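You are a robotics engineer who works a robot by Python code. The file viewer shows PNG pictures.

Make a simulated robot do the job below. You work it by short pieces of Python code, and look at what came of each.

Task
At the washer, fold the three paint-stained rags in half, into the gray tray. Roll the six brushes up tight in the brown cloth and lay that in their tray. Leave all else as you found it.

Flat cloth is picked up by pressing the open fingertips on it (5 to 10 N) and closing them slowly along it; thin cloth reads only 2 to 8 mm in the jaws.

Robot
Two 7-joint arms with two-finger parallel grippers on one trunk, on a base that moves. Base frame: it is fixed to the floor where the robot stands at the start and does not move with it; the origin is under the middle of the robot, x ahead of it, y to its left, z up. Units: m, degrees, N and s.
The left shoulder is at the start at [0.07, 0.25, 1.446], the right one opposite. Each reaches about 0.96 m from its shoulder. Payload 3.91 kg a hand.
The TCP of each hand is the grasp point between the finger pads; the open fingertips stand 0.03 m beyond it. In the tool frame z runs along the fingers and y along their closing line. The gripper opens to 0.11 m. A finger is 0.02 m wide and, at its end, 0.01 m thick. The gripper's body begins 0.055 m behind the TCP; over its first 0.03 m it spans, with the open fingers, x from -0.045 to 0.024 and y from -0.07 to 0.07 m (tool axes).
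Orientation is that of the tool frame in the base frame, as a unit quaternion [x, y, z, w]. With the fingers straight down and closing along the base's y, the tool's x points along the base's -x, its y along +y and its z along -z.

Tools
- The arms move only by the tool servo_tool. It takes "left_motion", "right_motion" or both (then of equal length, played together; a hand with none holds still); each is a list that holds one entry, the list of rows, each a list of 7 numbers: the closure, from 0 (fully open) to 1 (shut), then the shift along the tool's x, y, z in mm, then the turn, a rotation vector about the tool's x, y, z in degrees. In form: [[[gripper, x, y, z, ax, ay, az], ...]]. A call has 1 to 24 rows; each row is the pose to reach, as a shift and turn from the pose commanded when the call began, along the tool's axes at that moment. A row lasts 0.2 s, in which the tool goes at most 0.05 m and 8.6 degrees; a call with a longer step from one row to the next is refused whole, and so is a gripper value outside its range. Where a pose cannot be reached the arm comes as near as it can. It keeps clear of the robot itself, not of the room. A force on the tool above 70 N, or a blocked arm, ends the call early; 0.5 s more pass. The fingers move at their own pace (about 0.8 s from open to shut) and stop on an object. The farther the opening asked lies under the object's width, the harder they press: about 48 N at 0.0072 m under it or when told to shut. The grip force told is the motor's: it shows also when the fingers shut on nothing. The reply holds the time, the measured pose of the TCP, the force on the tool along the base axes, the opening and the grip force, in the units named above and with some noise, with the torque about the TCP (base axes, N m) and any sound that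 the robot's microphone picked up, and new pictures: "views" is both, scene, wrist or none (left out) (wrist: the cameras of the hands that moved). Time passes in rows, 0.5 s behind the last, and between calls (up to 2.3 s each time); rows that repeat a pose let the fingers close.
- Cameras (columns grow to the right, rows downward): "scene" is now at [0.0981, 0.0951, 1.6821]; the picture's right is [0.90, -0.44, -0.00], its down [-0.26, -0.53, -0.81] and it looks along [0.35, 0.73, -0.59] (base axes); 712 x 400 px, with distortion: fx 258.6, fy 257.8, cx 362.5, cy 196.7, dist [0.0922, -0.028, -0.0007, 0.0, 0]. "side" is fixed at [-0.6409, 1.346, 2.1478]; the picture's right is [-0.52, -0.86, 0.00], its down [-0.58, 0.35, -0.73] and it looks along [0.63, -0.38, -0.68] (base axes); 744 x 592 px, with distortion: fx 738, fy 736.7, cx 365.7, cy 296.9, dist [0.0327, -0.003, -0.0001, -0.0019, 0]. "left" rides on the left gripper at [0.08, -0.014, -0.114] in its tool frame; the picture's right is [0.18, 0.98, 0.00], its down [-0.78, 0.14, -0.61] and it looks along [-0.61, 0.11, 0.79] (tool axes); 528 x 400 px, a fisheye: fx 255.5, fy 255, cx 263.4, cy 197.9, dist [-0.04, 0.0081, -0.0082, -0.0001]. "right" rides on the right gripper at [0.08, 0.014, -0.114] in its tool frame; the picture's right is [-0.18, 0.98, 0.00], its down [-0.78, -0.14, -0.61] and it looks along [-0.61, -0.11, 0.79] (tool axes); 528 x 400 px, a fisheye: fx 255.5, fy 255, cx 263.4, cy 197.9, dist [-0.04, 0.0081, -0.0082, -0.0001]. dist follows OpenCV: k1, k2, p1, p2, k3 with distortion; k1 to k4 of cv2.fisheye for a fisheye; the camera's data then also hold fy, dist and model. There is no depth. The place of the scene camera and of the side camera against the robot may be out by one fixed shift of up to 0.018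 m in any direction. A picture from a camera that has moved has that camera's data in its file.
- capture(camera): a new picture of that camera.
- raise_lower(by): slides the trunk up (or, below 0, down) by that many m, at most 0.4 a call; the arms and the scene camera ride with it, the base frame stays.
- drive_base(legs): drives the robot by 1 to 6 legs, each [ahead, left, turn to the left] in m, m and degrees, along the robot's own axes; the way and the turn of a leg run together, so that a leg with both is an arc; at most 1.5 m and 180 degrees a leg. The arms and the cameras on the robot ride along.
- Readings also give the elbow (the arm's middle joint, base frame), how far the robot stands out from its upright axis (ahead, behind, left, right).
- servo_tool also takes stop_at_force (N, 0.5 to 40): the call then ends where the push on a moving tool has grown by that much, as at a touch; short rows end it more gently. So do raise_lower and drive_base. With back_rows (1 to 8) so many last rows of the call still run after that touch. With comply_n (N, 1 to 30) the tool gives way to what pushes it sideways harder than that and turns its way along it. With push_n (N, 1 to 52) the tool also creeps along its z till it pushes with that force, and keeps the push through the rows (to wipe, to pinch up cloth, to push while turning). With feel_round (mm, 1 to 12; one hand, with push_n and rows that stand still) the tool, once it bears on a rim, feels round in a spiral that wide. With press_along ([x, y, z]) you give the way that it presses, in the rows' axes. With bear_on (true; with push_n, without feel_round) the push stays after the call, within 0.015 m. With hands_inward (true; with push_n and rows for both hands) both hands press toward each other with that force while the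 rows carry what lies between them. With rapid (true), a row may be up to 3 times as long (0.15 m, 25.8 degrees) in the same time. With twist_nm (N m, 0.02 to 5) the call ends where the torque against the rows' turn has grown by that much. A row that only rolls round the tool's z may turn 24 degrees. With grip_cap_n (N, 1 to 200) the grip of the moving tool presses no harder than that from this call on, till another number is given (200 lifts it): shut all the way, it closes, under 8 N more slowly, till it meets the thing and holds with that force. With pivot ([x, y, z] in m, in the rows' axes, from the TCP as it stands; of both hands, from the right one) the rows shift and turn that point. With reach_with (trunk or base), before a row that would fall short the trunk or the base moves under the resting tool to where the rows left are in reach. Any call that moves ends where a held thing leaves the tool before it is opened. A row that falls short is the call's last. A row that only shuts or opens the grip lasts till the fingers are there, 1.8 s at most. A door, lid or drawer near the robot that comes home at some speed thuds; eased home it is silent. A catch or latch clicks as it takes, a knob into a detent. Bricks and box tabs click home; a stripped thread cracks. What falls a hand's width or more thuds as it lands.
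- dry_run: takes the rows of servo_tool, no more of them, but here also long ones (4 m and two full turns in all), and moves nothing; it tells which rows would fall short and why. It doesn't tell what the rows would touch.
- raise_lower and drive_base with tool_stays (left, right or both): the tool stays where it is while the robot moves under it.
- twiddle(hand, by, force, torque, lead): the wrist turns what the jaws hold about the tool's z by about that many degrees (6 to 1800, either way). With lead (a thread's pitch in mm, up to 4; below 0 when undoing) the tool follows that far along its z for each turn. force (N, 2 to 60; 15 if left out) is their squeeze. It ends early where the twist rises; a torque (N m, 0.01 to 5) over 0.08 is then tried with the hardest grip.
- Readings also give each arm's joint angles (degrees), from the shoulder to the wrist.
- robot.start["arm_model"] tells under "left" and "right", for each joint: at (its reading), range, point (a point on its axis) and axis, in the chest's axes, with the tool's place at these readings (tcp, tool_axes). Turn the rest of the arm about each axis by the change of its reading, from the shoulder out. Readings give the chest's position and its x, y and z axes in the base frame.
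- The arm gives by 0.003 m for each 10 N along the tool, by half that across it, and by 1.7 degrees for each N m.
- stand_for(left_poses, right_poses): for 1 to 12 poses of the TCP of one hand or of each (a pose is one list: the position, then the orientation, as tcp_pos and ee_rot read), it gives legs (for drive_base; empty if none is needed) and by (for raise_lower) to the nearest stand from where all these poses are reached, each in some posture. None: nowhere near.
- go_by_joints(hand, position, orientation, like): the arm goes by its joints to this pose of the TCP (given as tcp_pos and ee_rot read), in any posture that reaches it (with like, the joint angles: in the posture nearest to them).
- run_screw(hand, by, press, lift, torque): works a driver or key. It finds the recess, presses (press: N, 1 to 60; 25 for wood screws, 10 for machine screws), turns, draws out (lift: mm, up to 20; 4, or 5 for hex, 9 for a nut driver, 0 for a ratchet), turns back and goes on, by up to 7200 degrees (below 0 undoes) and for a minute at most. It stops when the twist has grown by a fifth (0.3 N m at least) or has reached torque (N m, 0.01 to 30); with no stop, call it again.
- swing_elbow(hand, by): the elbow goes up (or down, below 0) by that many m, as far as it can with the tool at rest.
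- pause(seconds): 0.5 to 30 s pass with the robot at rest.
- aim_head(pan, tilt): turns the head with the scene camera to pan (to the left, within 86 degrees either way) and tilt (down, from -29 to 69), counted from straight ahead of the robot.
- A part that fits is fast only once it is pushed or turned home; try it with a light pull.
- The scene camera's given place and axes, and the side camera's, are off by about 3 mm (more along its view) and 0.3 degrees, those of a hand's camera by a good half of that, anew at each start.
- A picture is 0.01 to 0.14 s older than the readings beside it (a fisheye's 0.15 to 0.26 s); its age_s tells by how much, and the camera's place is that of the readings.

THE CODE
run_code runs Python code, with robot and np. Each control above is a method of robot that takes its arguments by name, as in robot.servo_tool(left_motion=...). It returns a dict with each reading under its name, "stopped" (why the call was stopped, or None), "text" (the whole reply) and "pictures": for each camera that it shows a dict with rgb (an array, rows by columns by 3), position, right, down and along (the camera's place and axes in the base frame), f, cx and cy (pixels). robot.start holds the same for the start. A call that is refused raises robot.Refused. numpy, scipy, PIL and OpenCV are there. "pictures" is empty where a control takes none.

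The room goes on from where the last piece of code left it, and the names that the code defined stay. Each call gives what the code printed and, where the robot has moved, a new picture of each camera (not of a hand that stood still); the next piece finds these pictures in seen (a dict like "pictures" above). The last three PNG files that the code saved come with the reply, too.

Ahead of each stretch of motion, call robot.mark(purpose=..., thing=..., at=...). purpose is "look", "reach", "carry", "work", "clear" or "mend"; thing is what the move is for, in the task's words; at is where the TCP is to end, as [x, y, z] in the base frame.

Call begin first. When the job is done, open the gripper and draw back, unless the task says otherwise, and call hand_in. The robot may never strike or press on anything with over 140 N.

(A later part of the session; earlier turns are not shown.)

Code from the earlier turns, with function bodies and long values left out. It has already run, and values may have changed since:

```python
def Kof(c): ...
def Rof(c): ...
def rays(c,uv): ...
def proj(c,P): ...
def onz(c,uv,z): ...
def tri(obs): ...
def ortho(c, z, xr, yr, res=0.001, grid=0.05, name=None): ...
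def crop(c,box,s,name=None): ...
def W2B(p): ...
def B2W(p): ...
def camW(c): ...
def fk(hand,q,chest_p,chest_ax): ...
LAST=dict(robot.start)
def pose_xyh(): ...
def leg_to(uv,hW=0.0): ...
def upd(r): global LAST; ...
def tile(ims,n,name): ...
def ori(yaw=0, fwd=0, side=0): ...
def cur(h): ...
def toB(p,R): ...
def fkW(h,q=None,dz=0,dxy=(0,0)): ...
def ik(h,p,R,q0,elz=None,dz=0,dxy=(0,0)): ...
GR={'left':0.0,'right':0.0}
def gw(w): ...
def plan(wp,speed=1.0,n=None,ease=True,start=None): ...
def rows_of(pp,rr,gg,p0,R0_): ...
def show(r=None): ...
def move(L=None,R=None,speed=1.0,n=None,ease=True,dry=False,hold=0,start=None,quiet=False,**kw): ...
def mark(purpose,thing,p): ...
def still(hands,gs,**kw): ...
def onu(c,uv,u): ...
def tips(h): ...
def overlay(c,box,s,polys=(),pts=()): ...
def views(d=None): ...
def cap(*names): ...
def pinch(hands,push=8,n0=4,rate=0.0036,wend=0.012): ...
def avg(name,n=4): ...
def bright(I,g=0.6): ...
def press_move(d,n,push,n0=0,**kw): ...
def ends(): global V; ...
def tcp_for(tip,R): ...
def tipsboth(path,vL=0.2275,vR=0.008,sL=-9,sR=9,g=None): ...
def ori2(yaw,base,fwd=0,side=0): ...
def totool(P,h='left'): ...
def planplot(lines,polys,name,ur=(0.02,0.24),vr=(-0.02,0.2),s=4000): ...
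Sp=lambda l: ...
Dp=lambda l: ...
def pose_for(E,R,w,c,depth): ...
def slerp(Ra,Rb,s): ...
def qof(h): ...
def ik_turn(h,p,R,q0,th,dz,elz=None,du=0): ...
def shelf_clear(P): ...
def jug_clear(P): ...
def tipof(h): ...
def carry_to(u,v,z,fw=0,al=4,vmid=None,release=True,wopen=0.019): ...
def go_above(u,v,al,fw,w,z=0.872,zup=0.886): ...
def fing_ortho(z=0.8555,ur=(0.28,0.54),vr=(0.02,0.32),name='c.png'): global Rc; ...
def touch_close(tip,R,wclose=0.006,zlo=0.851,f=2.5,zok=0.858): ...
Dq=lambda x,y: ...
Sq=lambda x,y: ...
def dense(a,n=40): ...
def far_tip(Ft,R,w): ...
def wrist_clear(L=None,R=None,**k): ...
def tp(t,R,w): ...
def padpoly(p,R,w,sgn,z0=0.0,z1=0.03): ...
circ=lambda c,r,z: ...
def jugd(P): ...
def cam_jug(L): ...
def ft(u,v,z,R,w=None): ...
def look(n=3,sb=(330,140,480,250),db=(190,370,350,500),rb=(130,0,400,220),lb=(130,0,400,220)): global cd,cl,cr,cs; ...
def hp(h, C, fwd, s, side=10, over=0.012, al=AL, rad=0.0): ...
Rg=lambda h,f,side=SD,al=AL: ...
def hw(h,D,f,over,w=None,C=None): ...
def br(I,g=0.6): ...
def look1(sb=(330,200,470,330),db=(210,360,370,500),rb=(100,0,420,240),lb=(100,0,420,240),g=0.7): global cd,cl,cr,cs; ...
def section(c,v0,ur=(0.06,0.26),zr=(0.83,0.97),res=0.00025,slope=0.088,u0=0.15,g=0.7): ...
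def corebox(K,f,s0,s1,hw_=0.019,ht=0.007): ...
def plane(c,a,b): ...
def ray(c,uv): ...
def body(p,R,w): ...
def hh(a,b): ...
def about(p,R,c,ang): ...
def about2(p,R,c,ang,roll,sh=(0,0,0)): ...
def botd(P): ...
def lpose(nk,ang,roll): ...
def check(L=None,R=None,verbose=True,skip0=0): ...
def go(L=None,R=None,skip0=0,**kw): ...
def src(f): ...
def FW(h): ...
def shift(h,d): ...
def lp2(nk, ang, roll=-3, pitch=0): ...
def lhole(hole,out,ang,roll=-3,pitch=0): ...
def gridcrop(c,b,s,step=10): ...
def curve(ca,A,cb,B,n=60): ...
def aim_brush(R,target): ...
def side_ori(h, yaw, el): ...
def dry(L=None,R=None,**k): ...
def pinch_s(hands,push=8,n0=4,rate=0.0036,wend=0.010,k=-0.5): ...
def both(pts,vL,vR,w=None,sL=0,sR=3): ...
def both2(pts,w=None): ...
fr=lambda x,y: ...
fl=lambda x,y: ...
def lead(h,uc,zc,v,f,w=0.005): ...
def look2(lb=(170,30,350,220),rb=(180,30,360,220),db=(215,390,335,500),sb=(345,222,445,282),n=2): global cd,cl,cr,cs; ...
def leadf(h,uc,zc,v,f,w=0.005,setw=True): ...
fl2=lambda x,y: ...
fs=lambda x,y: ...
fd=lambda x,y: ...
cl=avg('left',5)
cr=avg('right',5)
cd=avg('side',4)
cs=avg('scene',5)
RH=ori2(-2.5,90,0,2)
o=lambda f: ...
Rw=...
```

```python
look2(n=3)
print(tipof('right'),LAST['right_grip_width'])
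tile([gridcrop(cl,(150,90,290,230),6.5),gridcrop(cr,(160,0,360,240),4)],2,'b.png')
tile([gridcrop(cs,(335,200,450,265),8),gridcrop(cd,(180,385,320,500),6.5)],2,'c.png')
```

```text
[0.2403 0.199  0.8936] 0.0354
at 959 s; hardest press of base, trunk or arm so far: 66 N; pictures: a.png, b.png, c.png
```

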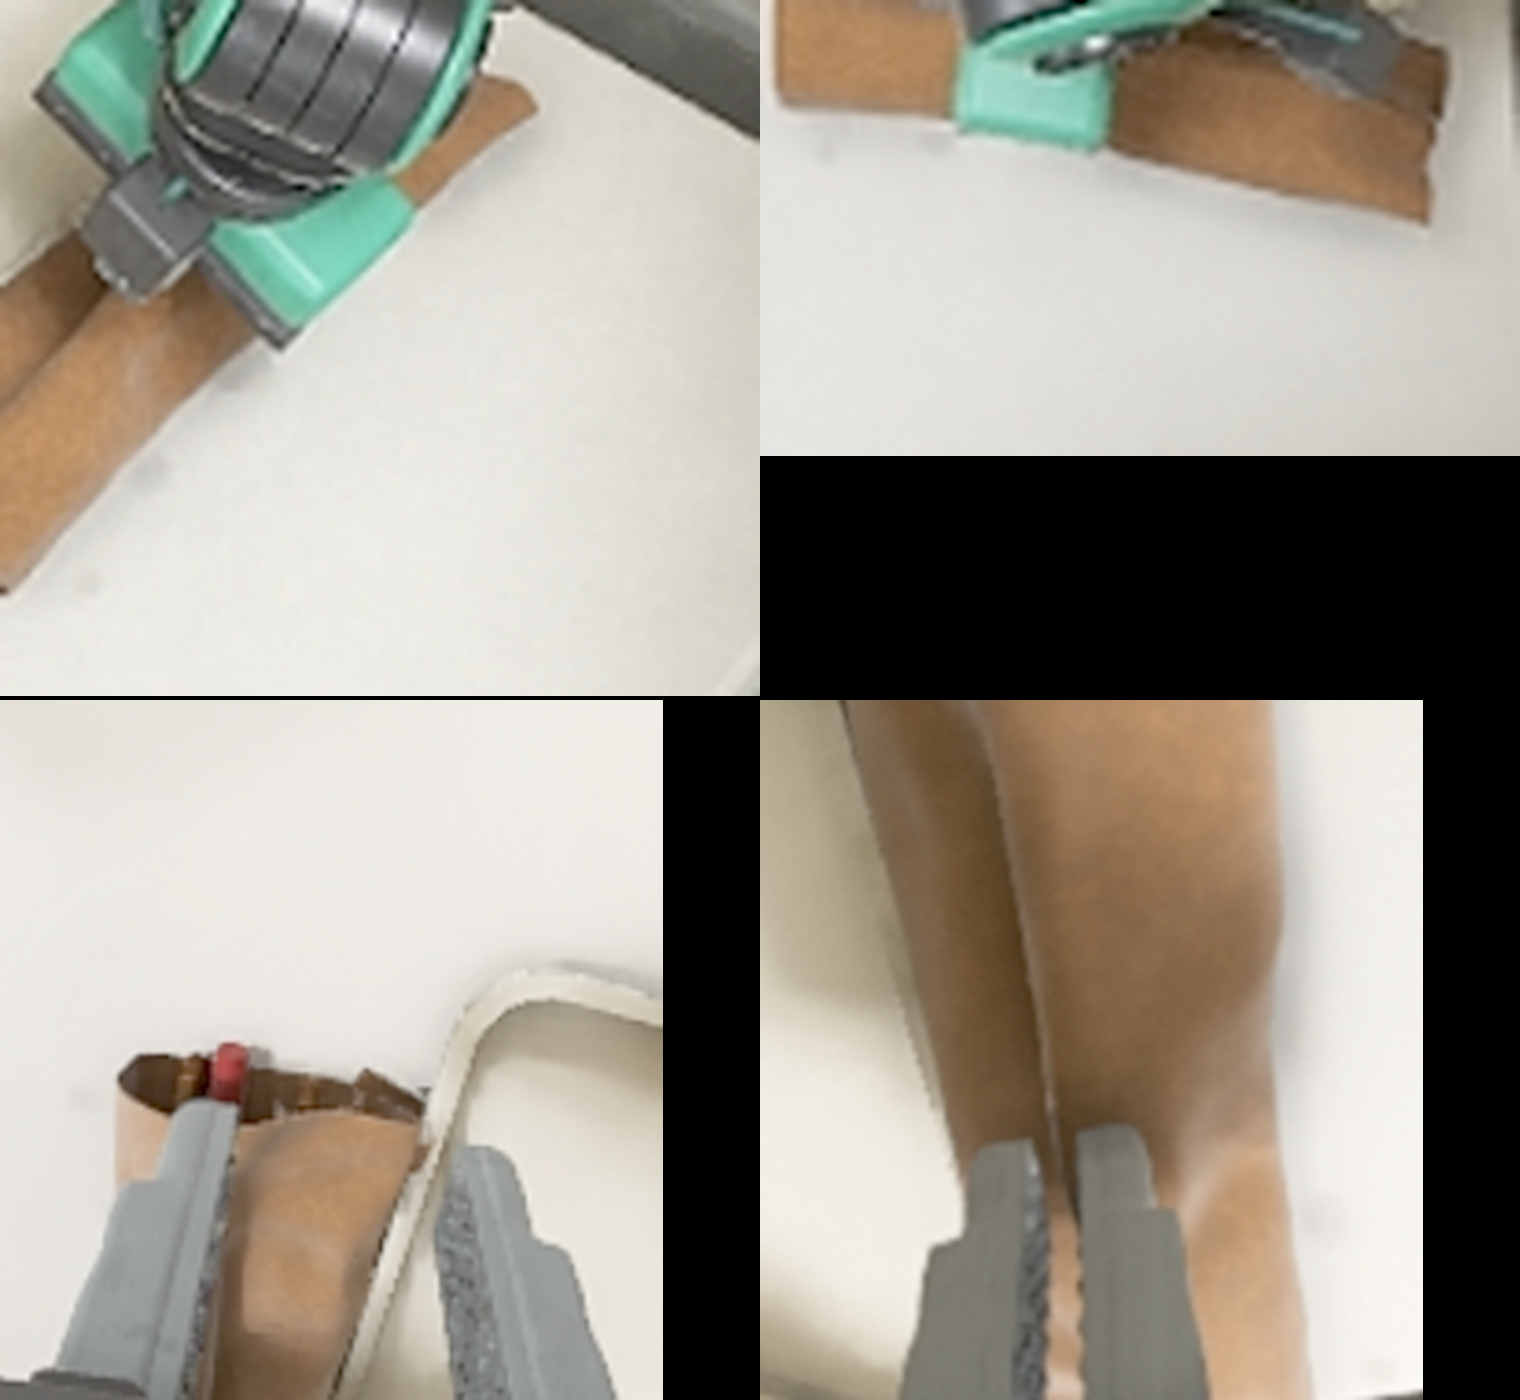

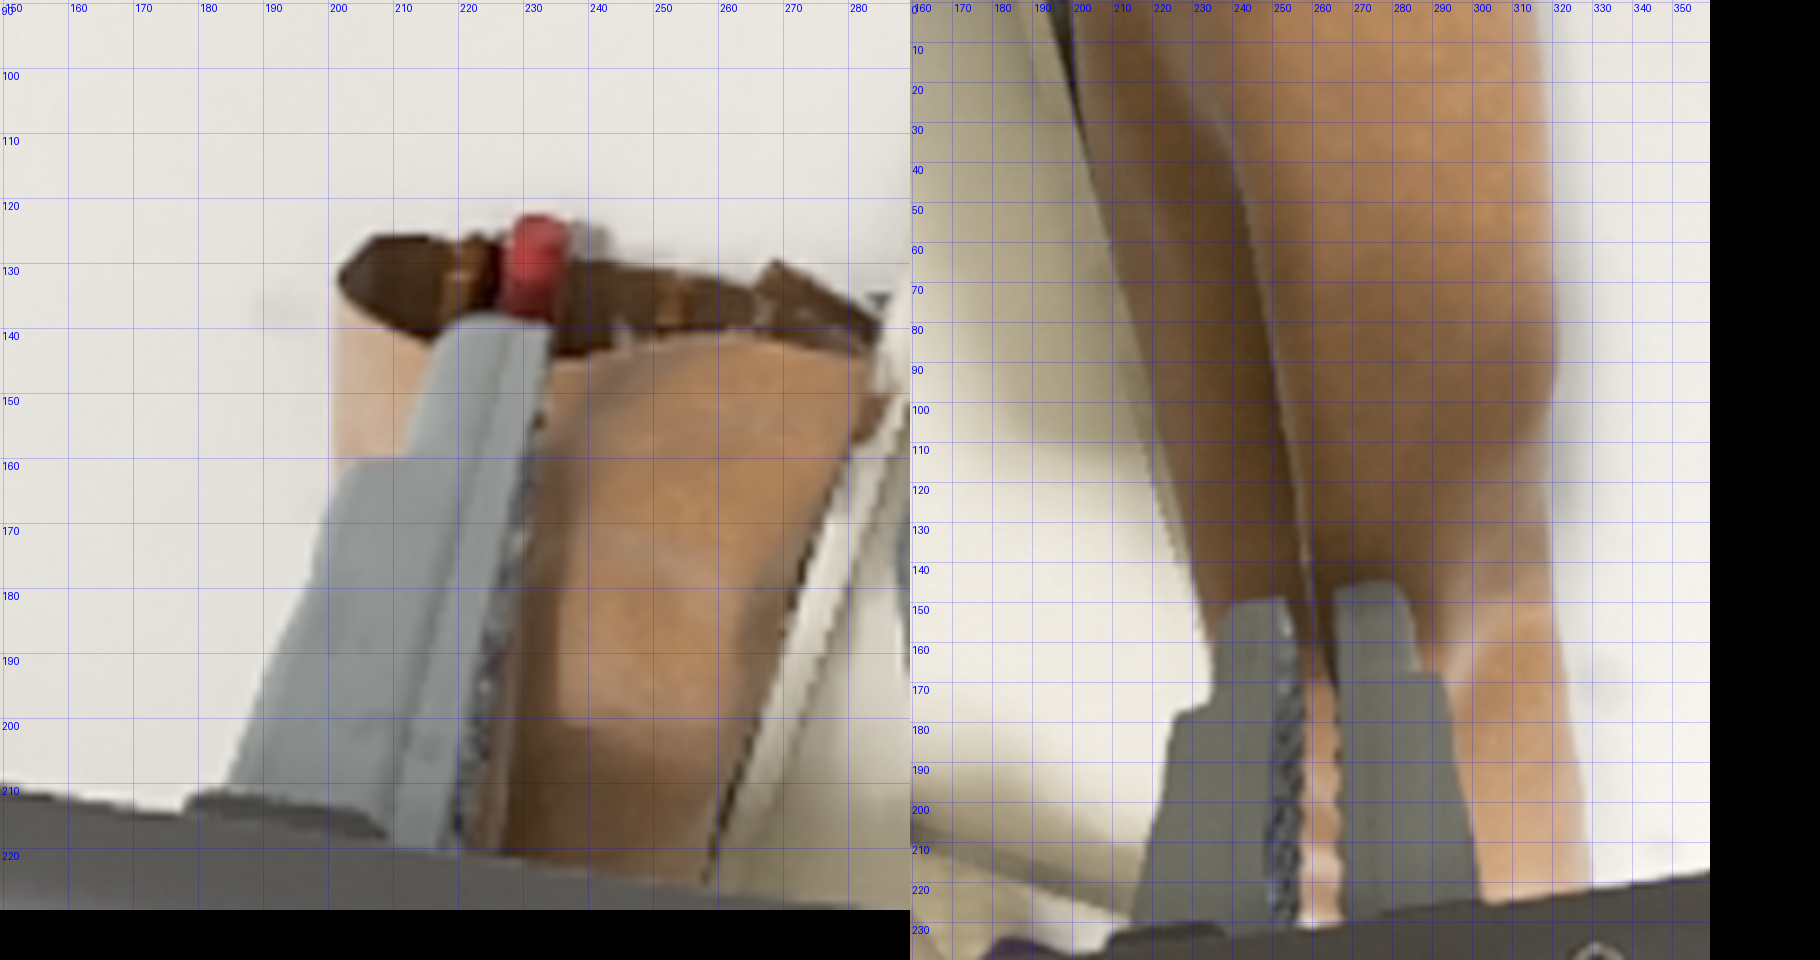

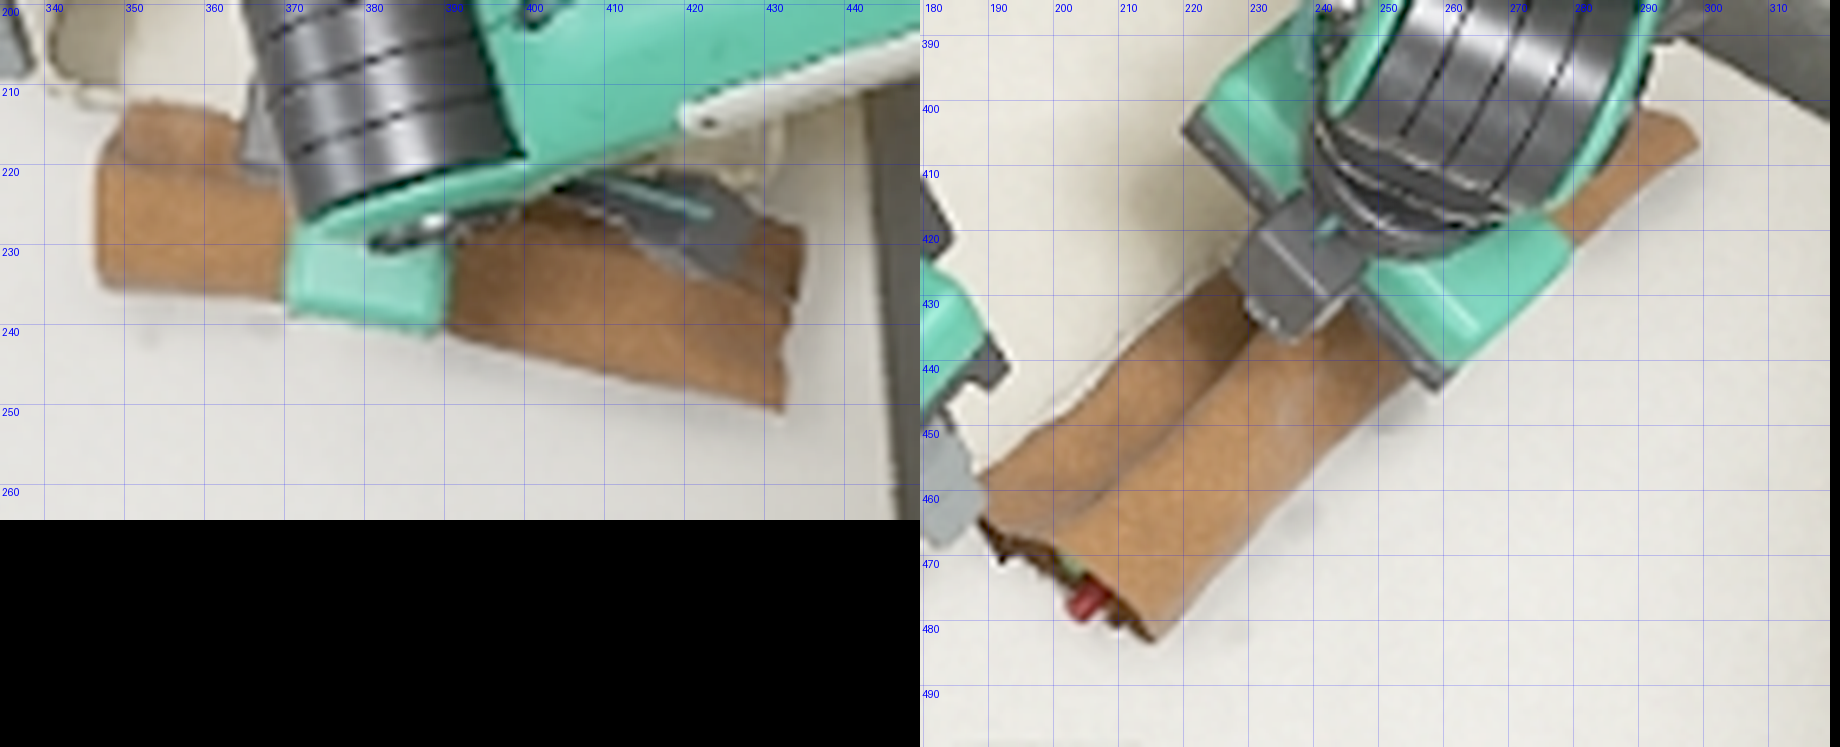

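```python
print('near fold L',tri([(cl,(201.5,132)),(cd,(215.5,483))]))
print('red',tri([(cl,(232,127)),(cd,(204,478))]))
print('corner',tri([(cl,(268,130)),(cd,(192,471))]))
print('far top',tri([(cl,(283,144)),(cd,(188,463.5))]))
for uv in [(235,145),(245,143.5),(262,141),(275,142.5)]:
    print(uv,[onz(cl,uv,z)[0].round(3)[:2] for z in (0.86,0.87,0.88)])
for uv in [(207,474),(200,469),(193,466)]:
    print(uv,[onz(cd,uv,z)[0].round(3)[:2] for z in (0.86,0.87,0.88)])
print('near edge right cam',[onz(cr,uv,0.856)[0].round(3) for uv in [(313,0),(321,85),(318,150),(329,218)]])
print('far edge right cam',[onz(cr,uv,0.865)[0].round(3) for uv in [(198,0),(215,80),(233,150)]])
print('crest',[[onz(cr,uv,z)[0].round(3) for z in (0.87,0.88)] for uv in [(228,25),(250,90),(264,170)]])
print('scene',[onz(cs,uv,0.858)[0].round(3) for uv in [(347,235.5),(370,237),(392,242),(432,251),(435,228.5)]])
tile([br(crop(cl,(195,115,295,165),14),0.4)],1,'b.png')
```

```text
near fold L (array([0.2106, 0.3034, 0.8713]), [0.0008, 0.0008])
red (array([0.2393, 0.308 , 0.8663]), [0.0013, 0.0013])
corner (array([0.2742, 0.3074, 0.8605]), [0.0013, 0.0013])
far top (array([0.2902, 0.3005, 0.8678]), [0.0002, 0.0002])
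(235, 145) [array([0.244, 0.285]), array([0.244, 0.292]), array([0.245, 0.299])]
(245, 143.5) [array([0.254, 0.288]), array([0.254, 0.295]), array([0.254, 0.302])]
(262, 141) [array([0.27 , 0.295]), array([0.269, 0.301]), array([0.268, 0.308])]
(275, 142.5) [array([0.284, 0.295]), array([0.282, 0.302]), array([0.28 , 0.308])]
(207, 474) [array([0.245, 0.294]), array([0.239, 0.298]), array([0.234, 0.302])]
(200, 469) [array([0.265, 0.293]), array([0.259, 0.297]), array([0.253, 0.301])]
(193, 466) [array([0.282, 0.296]), array([0.276, 0.3  ]), array([0.27 , 0.304])]
near edge right cam [array([0.203, 0.104, 0.856]), array([0.208, 0.161, 0.856]), array([0.217, 0.211, 0.856]), array([0.213, 0.28 , 0.856])]
far edge right cam [array([0.278, 0.083, 0.865]), array([0.284, 0.148, 0.865]), array([0.288, 0.21 , 0.865])]
crest [[array([0.256, 0.11 , 0.87 ]), array([0.249, 0.11 , 0.88 ])], [array([0.253, 0.158, 0.87 ]), array([0.246, 0.155, 0.88 ])], [array([0.259, 0.224, 0.87 ]), array([0.252, 0.216, 0.88 ])]]
scene [array([0.213, 0.301, 0.858]), array([0.217, 0.233, 0.858]), array([0.209, 0.167, 0.858]), array([0.196, 0.054, 0.858]), array([0.276, 0.042, 0.858])]
at 959 s; hardest press of base, trunk or arm so far: 66 N; pictures: b.png
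```

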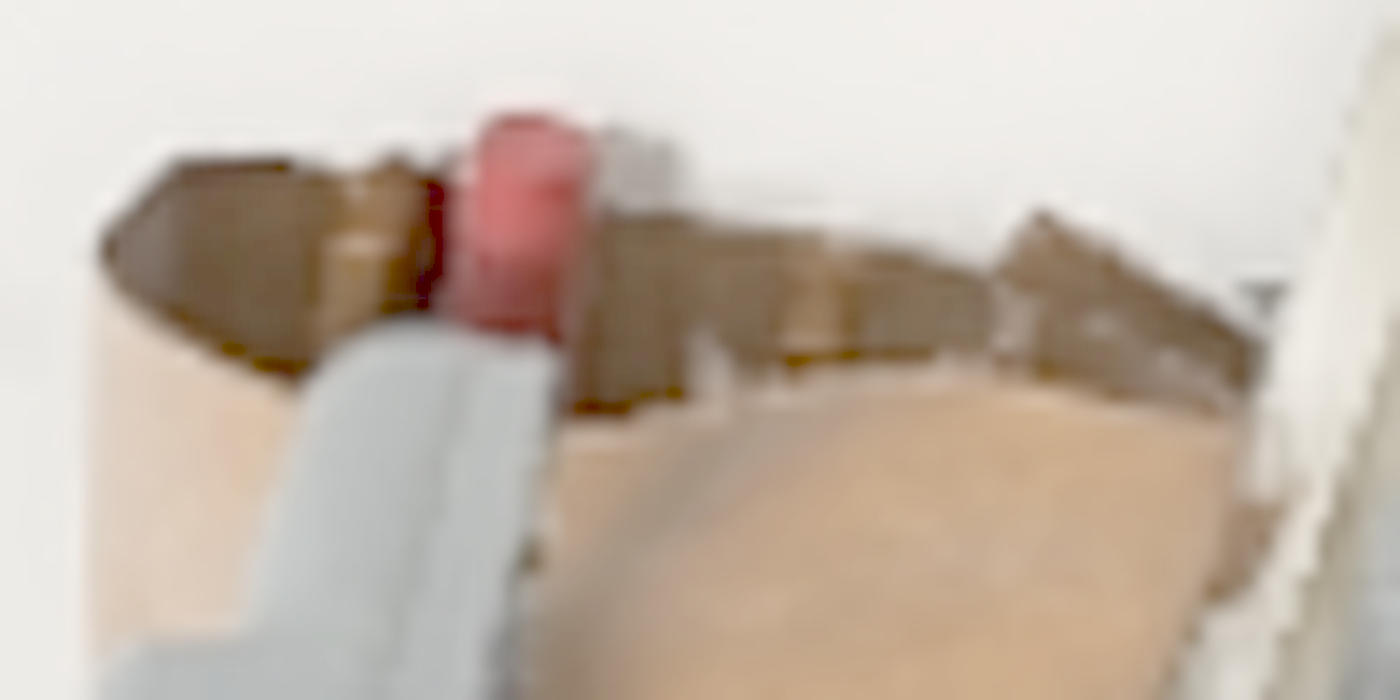

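```python
Rq=ori2(-3,90,0,2)
mark('mend','brown cloth',(0.264,0.195,0.885))
r=go(R=[ft(0.258,0.196,0.897,ori2(-3,90,8,2),0.030),ft(0.2635,0.195,0.884,Rq,0.030)],grip_cap_n=200,quiet=True)
r=go(R=[ft(0.2635,0.195,0.851,Rq,0.030)],n=8,ease=False,stop_at_force=4)
print(tipof('right'))
look2(lb=(170,90,330,250),rb=(170,40,350,240),db=(185,385,305,495),sb=(340,200,445,262))
```

```text
{'right': {'shelf': 0.08, 'jug': 0.134, 'bottle': 0.181, 'armjug': 0.21}} hands 0.063 OK
{'right': {'shelf': 0.09, 'jug': 0.159, 'bottle': 0.181, 'armjug': 0.238}} hands 0.073 OK
L [0.2675 0.3401 0.9742] z [ 0.   -0.15 -0.99] y [1. 0. 0.] F [ 0.5  0.3 -0.7] w 0.036 gf 0.2 q [  90   25 -109   84   97  -65  -41] el [0.02 0.62 1.29]
R [0.2635 0.1938 0.9032] z [-0.    0.04 -1.  ] y [-1.    0.05  0.  ] F [ 0.1 -0.1 -0.2] w 0.0299 gf 0.2 q [  87   18 -116   82   91  -61  -14] el [ 0.14 -0.12  1.26]
t 962.3 chest z 1.294 stopped stopped in row 5 (right hand): the force on the tool changed by as much as was asked; the commanded pose now lies on the row's line, as far along as the tool got ["right joints allow a turn about the tool's z of: [190.0, -150.0]", 'hardest press of base, trunk or arm so far: 66 N', 'stops so far: 2', "stopped in row 5 (right hand): the force on the tool changed by as much as was asked; the commanded pose now lies on the row's line, as far along as the tool got"]
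[0.2635 0.1949 0.8732]
at 962 s; hardest press of base, trunk or arm so far: 66 N; pictures: scene, right, side, a.png
```

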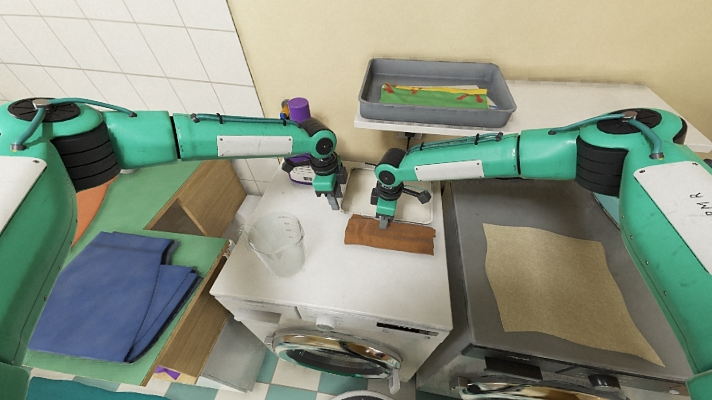

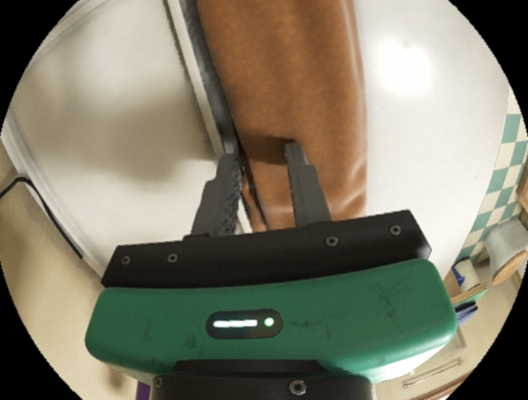

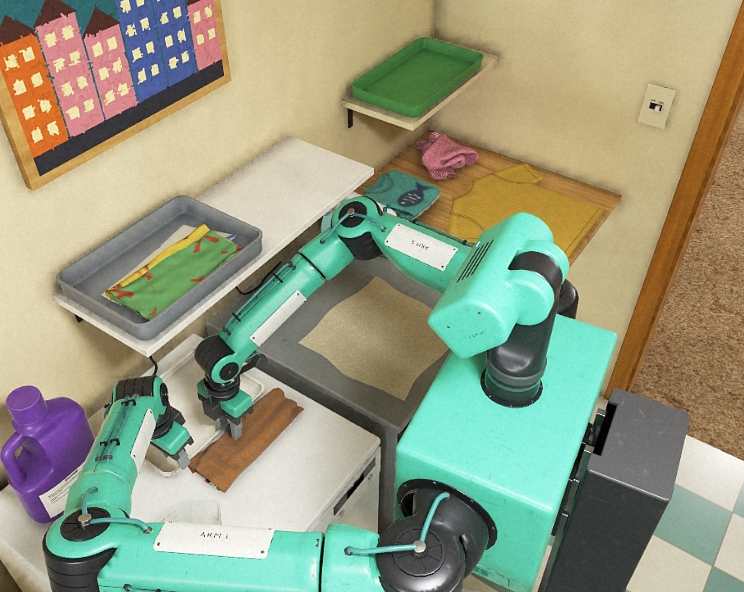

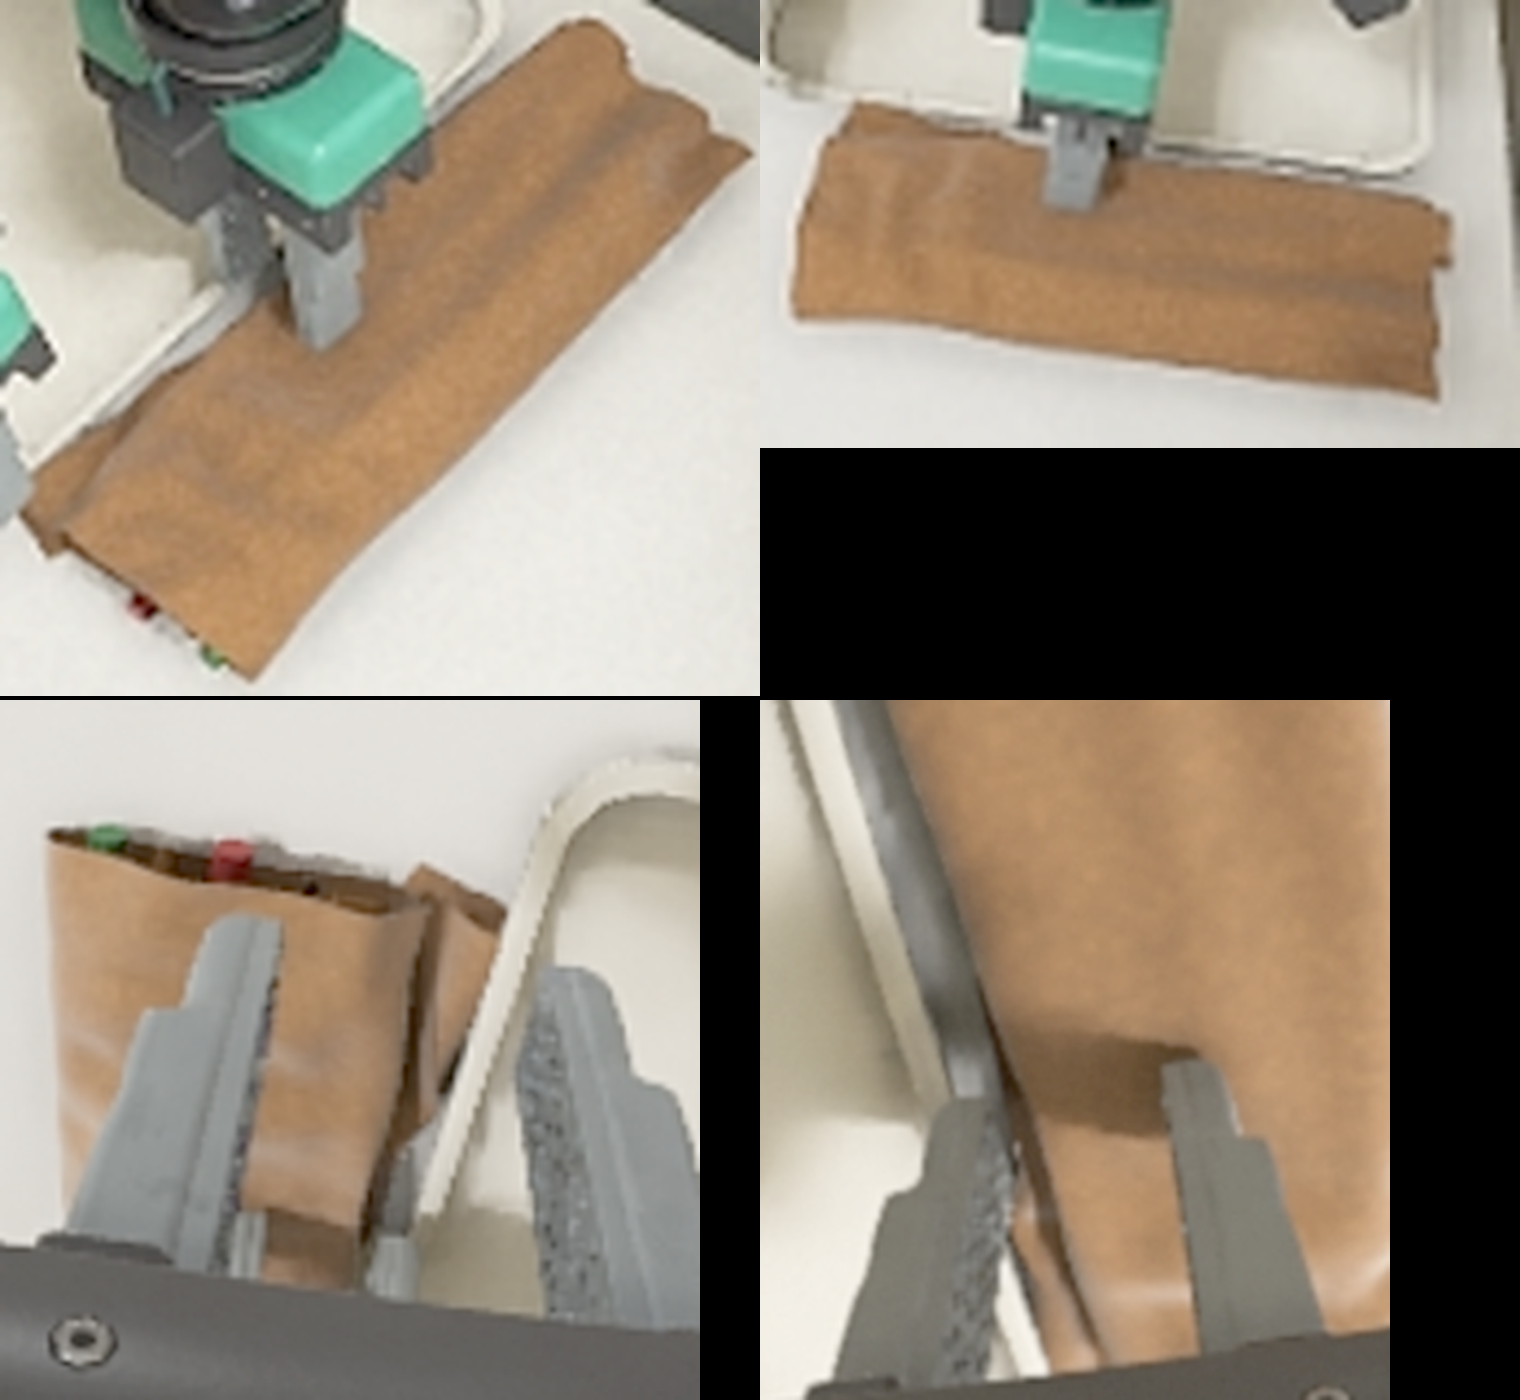

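```python
mark('mend','brown cloth',(0.213,0.197,0.893))
p,Rc=cur('right')
rows=[[GR['right'],0,0,0,0,0,0]]*4+[[GR['right'],*(Rc.inv().apply([-0.05*s,0.002*s,0])*1000).tolist(),0,0,0] for s in np.linspace(0,1,9)[1:]]
r=upd(robot.servo_tool(right_motion=[rows],push_n=2.5)); show(r)
print(tipof('right'))
look2(lb=(120,90,310,250),rb=(150,40,350,240),db=(195,385,325,505),sb=(340,205,445,270))
```

```text
L [0.2674 0.3403 0.9744] z [ 0.01 -0.14 -0.99] y [1.   0.   0.01] F [ 0.4 -0.1 -0.5] w 0.036 gf 0.1 q [  90   25 -109   84   97  -65  -41] el [0.02 0.62 1.29]
R [0.2134 0.1955 0.8929] z [ 0.    0.04 -1.  ] y [-1.    0.05 -0.  ] F [ 0.8 -0.5  1.9] w 0.0299 gf 0.0 q [  86   19 -117   91   85  -60   -5] el [ 0.14 -0.13  1.26]
t 965.2 chest z 1.2941 stopped None ["right joints allow a turn about the tool's z of: [180.0, -160.0]", 'hardest press of base, trunk or arm so far: 66 N', 'stops so far: 2']
[0.2136 0.1966 0.8629]
at 965 s; hardest press of base, trunk or arm so far: 66 N; pictures: scene, right, side, a.png
```

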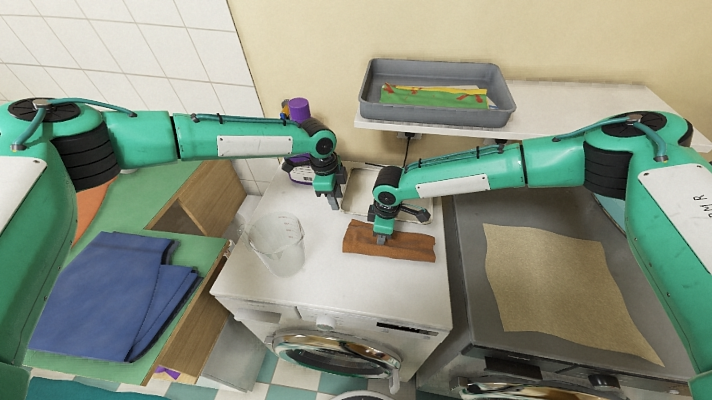

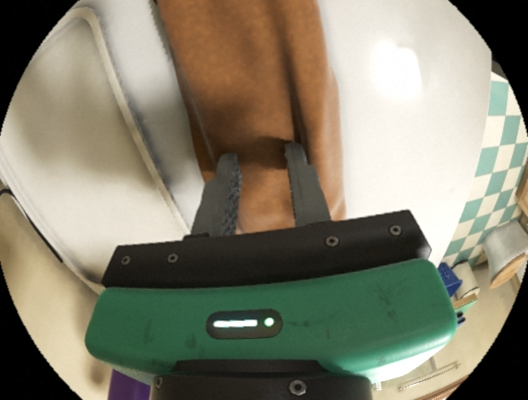

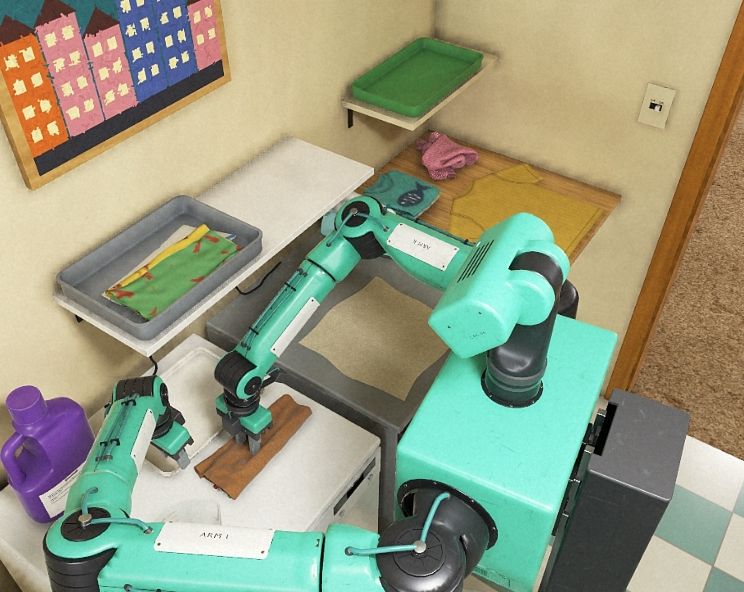

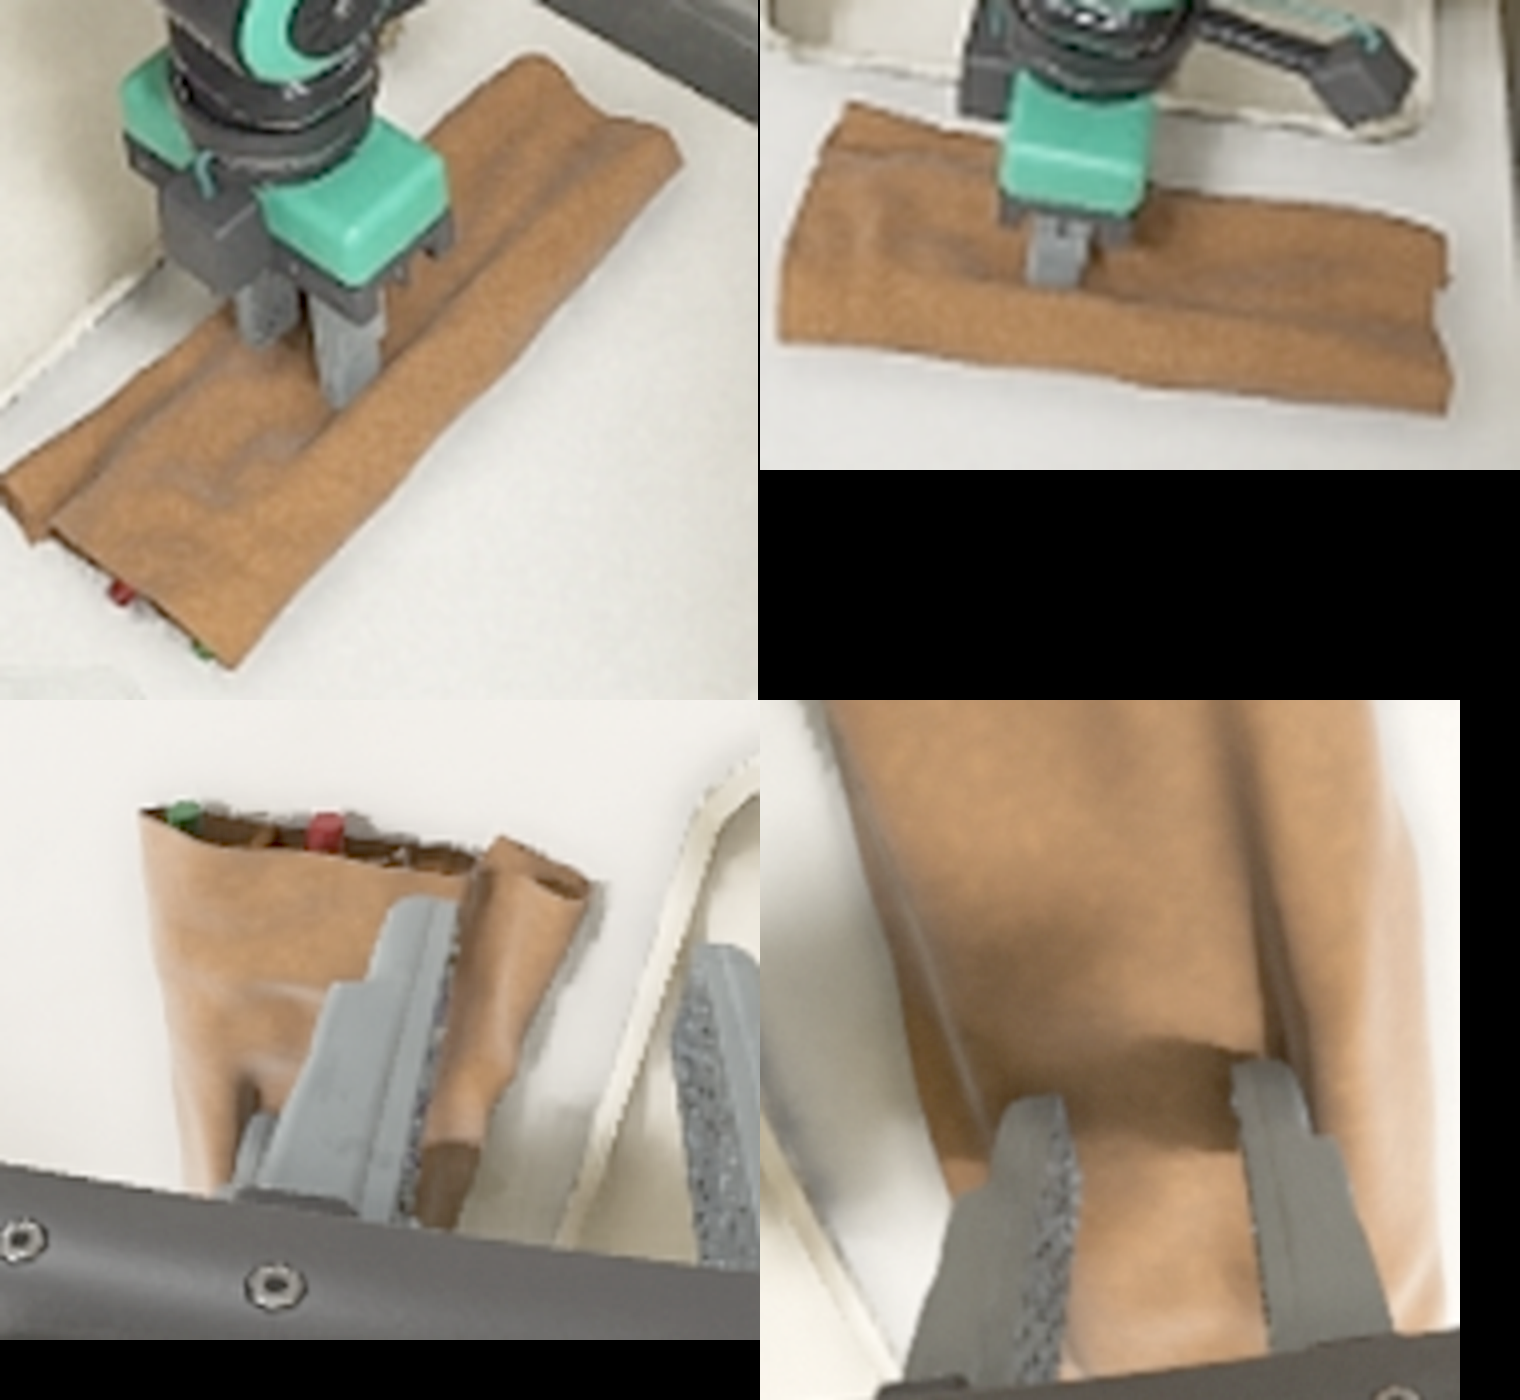

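```python
def orth(c,z,ur=(0.13,0.32),vr=(0.02,0.34),res=0.0004,grid=0.02,g=0.7): return br(ortho(c,z,ur,vr,res,grid),g)
tile([orth(cl,0.862),orth(cr,0.857),orth(cs,0.862),orth(cd,0.862)],2,'b.png')
```

```text
at 965 s; hardest press of base, trunk or arm so far: 66 N; pictures: b.png
```

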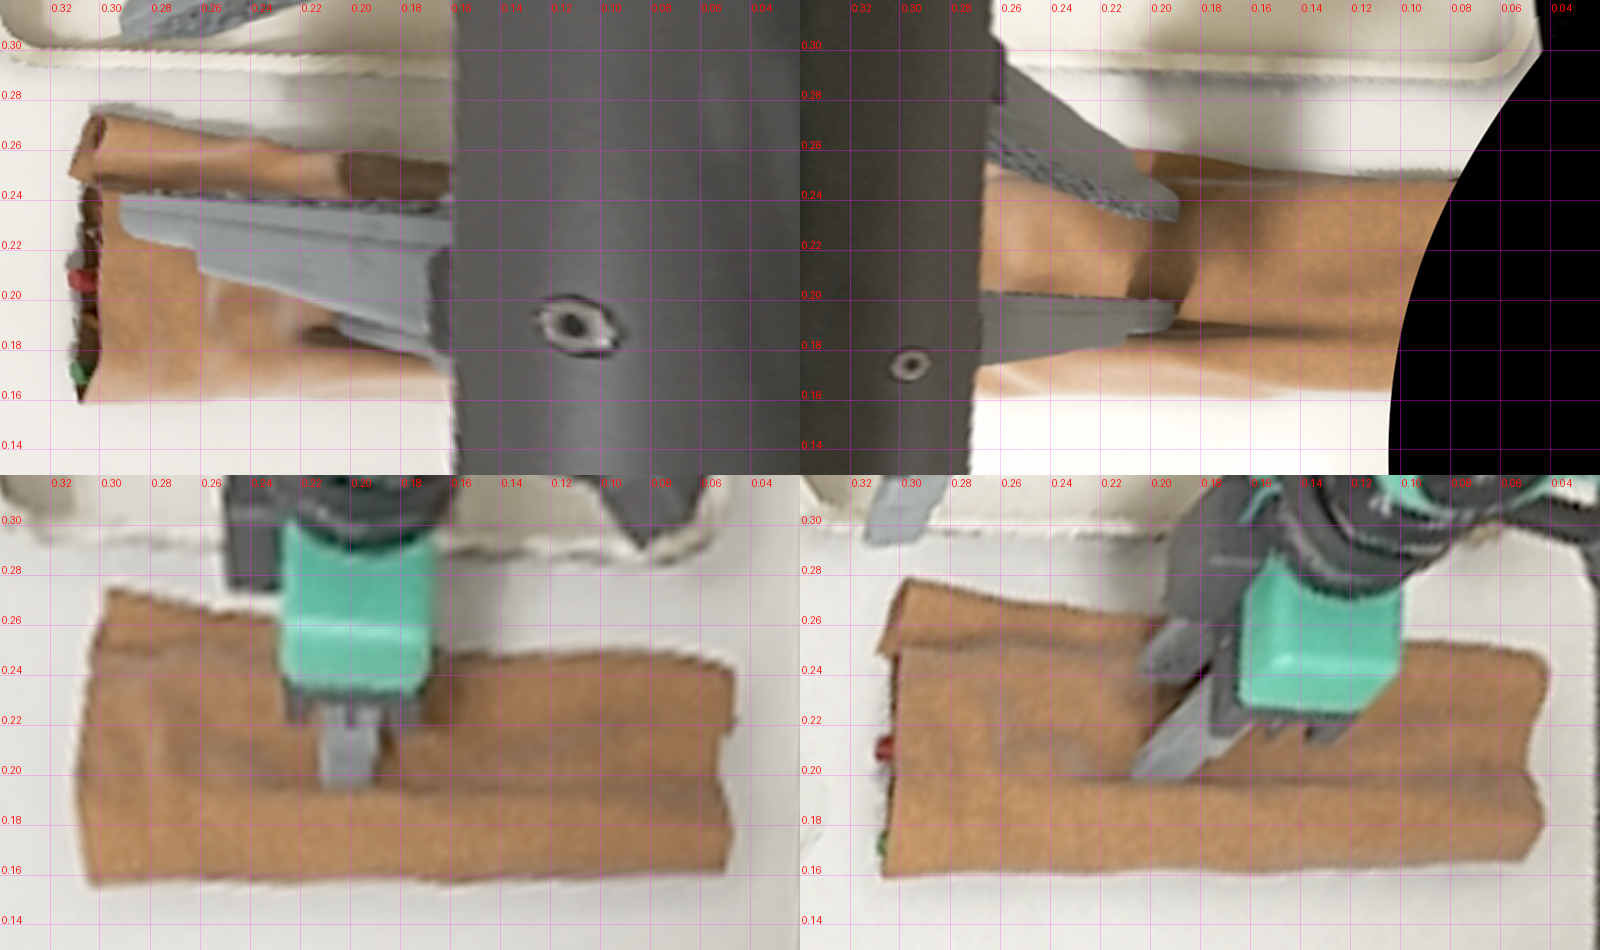

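```python
mark('reach','brown cloth',(0.264,0.284,0.892))
RL=ori2(-4,-90,0,0); RR=ori2(0,90,0,3)
L=[ft(0.266,0.32,0.925,ori2(-2,-90,0,-5),0.030),ft(0.2645,0.29,0.89,RL,0.026),ft(0.264,0.284,0.875,RL,0.026),ft(0.264,0.284,0.866,RL,0.026)]
R=[ft(0.216,0.19,0.895,RR,0.028),ft(0.235,0.10,0.897,RR,0.026),ft(0.241,0.067,0.882,RR,0.026),ft(0.241,0.067,0.868,RR,0.026)]
r=go(L=L,R=R)
look2(lb=(170,60,350,240),rb=(170,60,350,240),db=(195,385,325,505),sb=(340,205,445,270))
```

```text
{'left': {'shelf': 0.071, 'jug': 0.052, 'bottle': 0.068, 'armjug': 0.155}, 'right': {'shelf': 0.1, 'jug': 0.148, 'bottle': 0.205, 'armjug': 0.234}} hands 0.054 OK
L [0.2644 0.2831 0.8964] z [-0.01  0.   -1.  ] y [ 1.   -0.07 -0.01] F [ 0.2  0.2 -0.2] w 0.0261 gf 0.1 q [  84   13 -113   76   91  -65  -38] el [0.05 0.55 1.25]
R [0.2406 0.0668 0.8976] z [-0.    0.05 -1.  ] y [-1. -0.  0.] F [ 0.3 -0.3 -0.2] w 0.027 gf 0.0 q [  88   35 -118   96   86  -58  -20] el [ 0.11 -0.24  1.27]
t 967.8 chest z 1.2935 stopped None ["left joints allow a turn about the tool's z of: [130.0, -210.0]", "right joints allow a turn about the tool's z of: [190.0, -150.0]", 'hardest press of base, trunk or arm so far: 66 N', 'stops so far: 2']
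at 968 s; hardest press of base, trunk or arm so far: 66 N; pictures: scene, right, left, side, a.png
```

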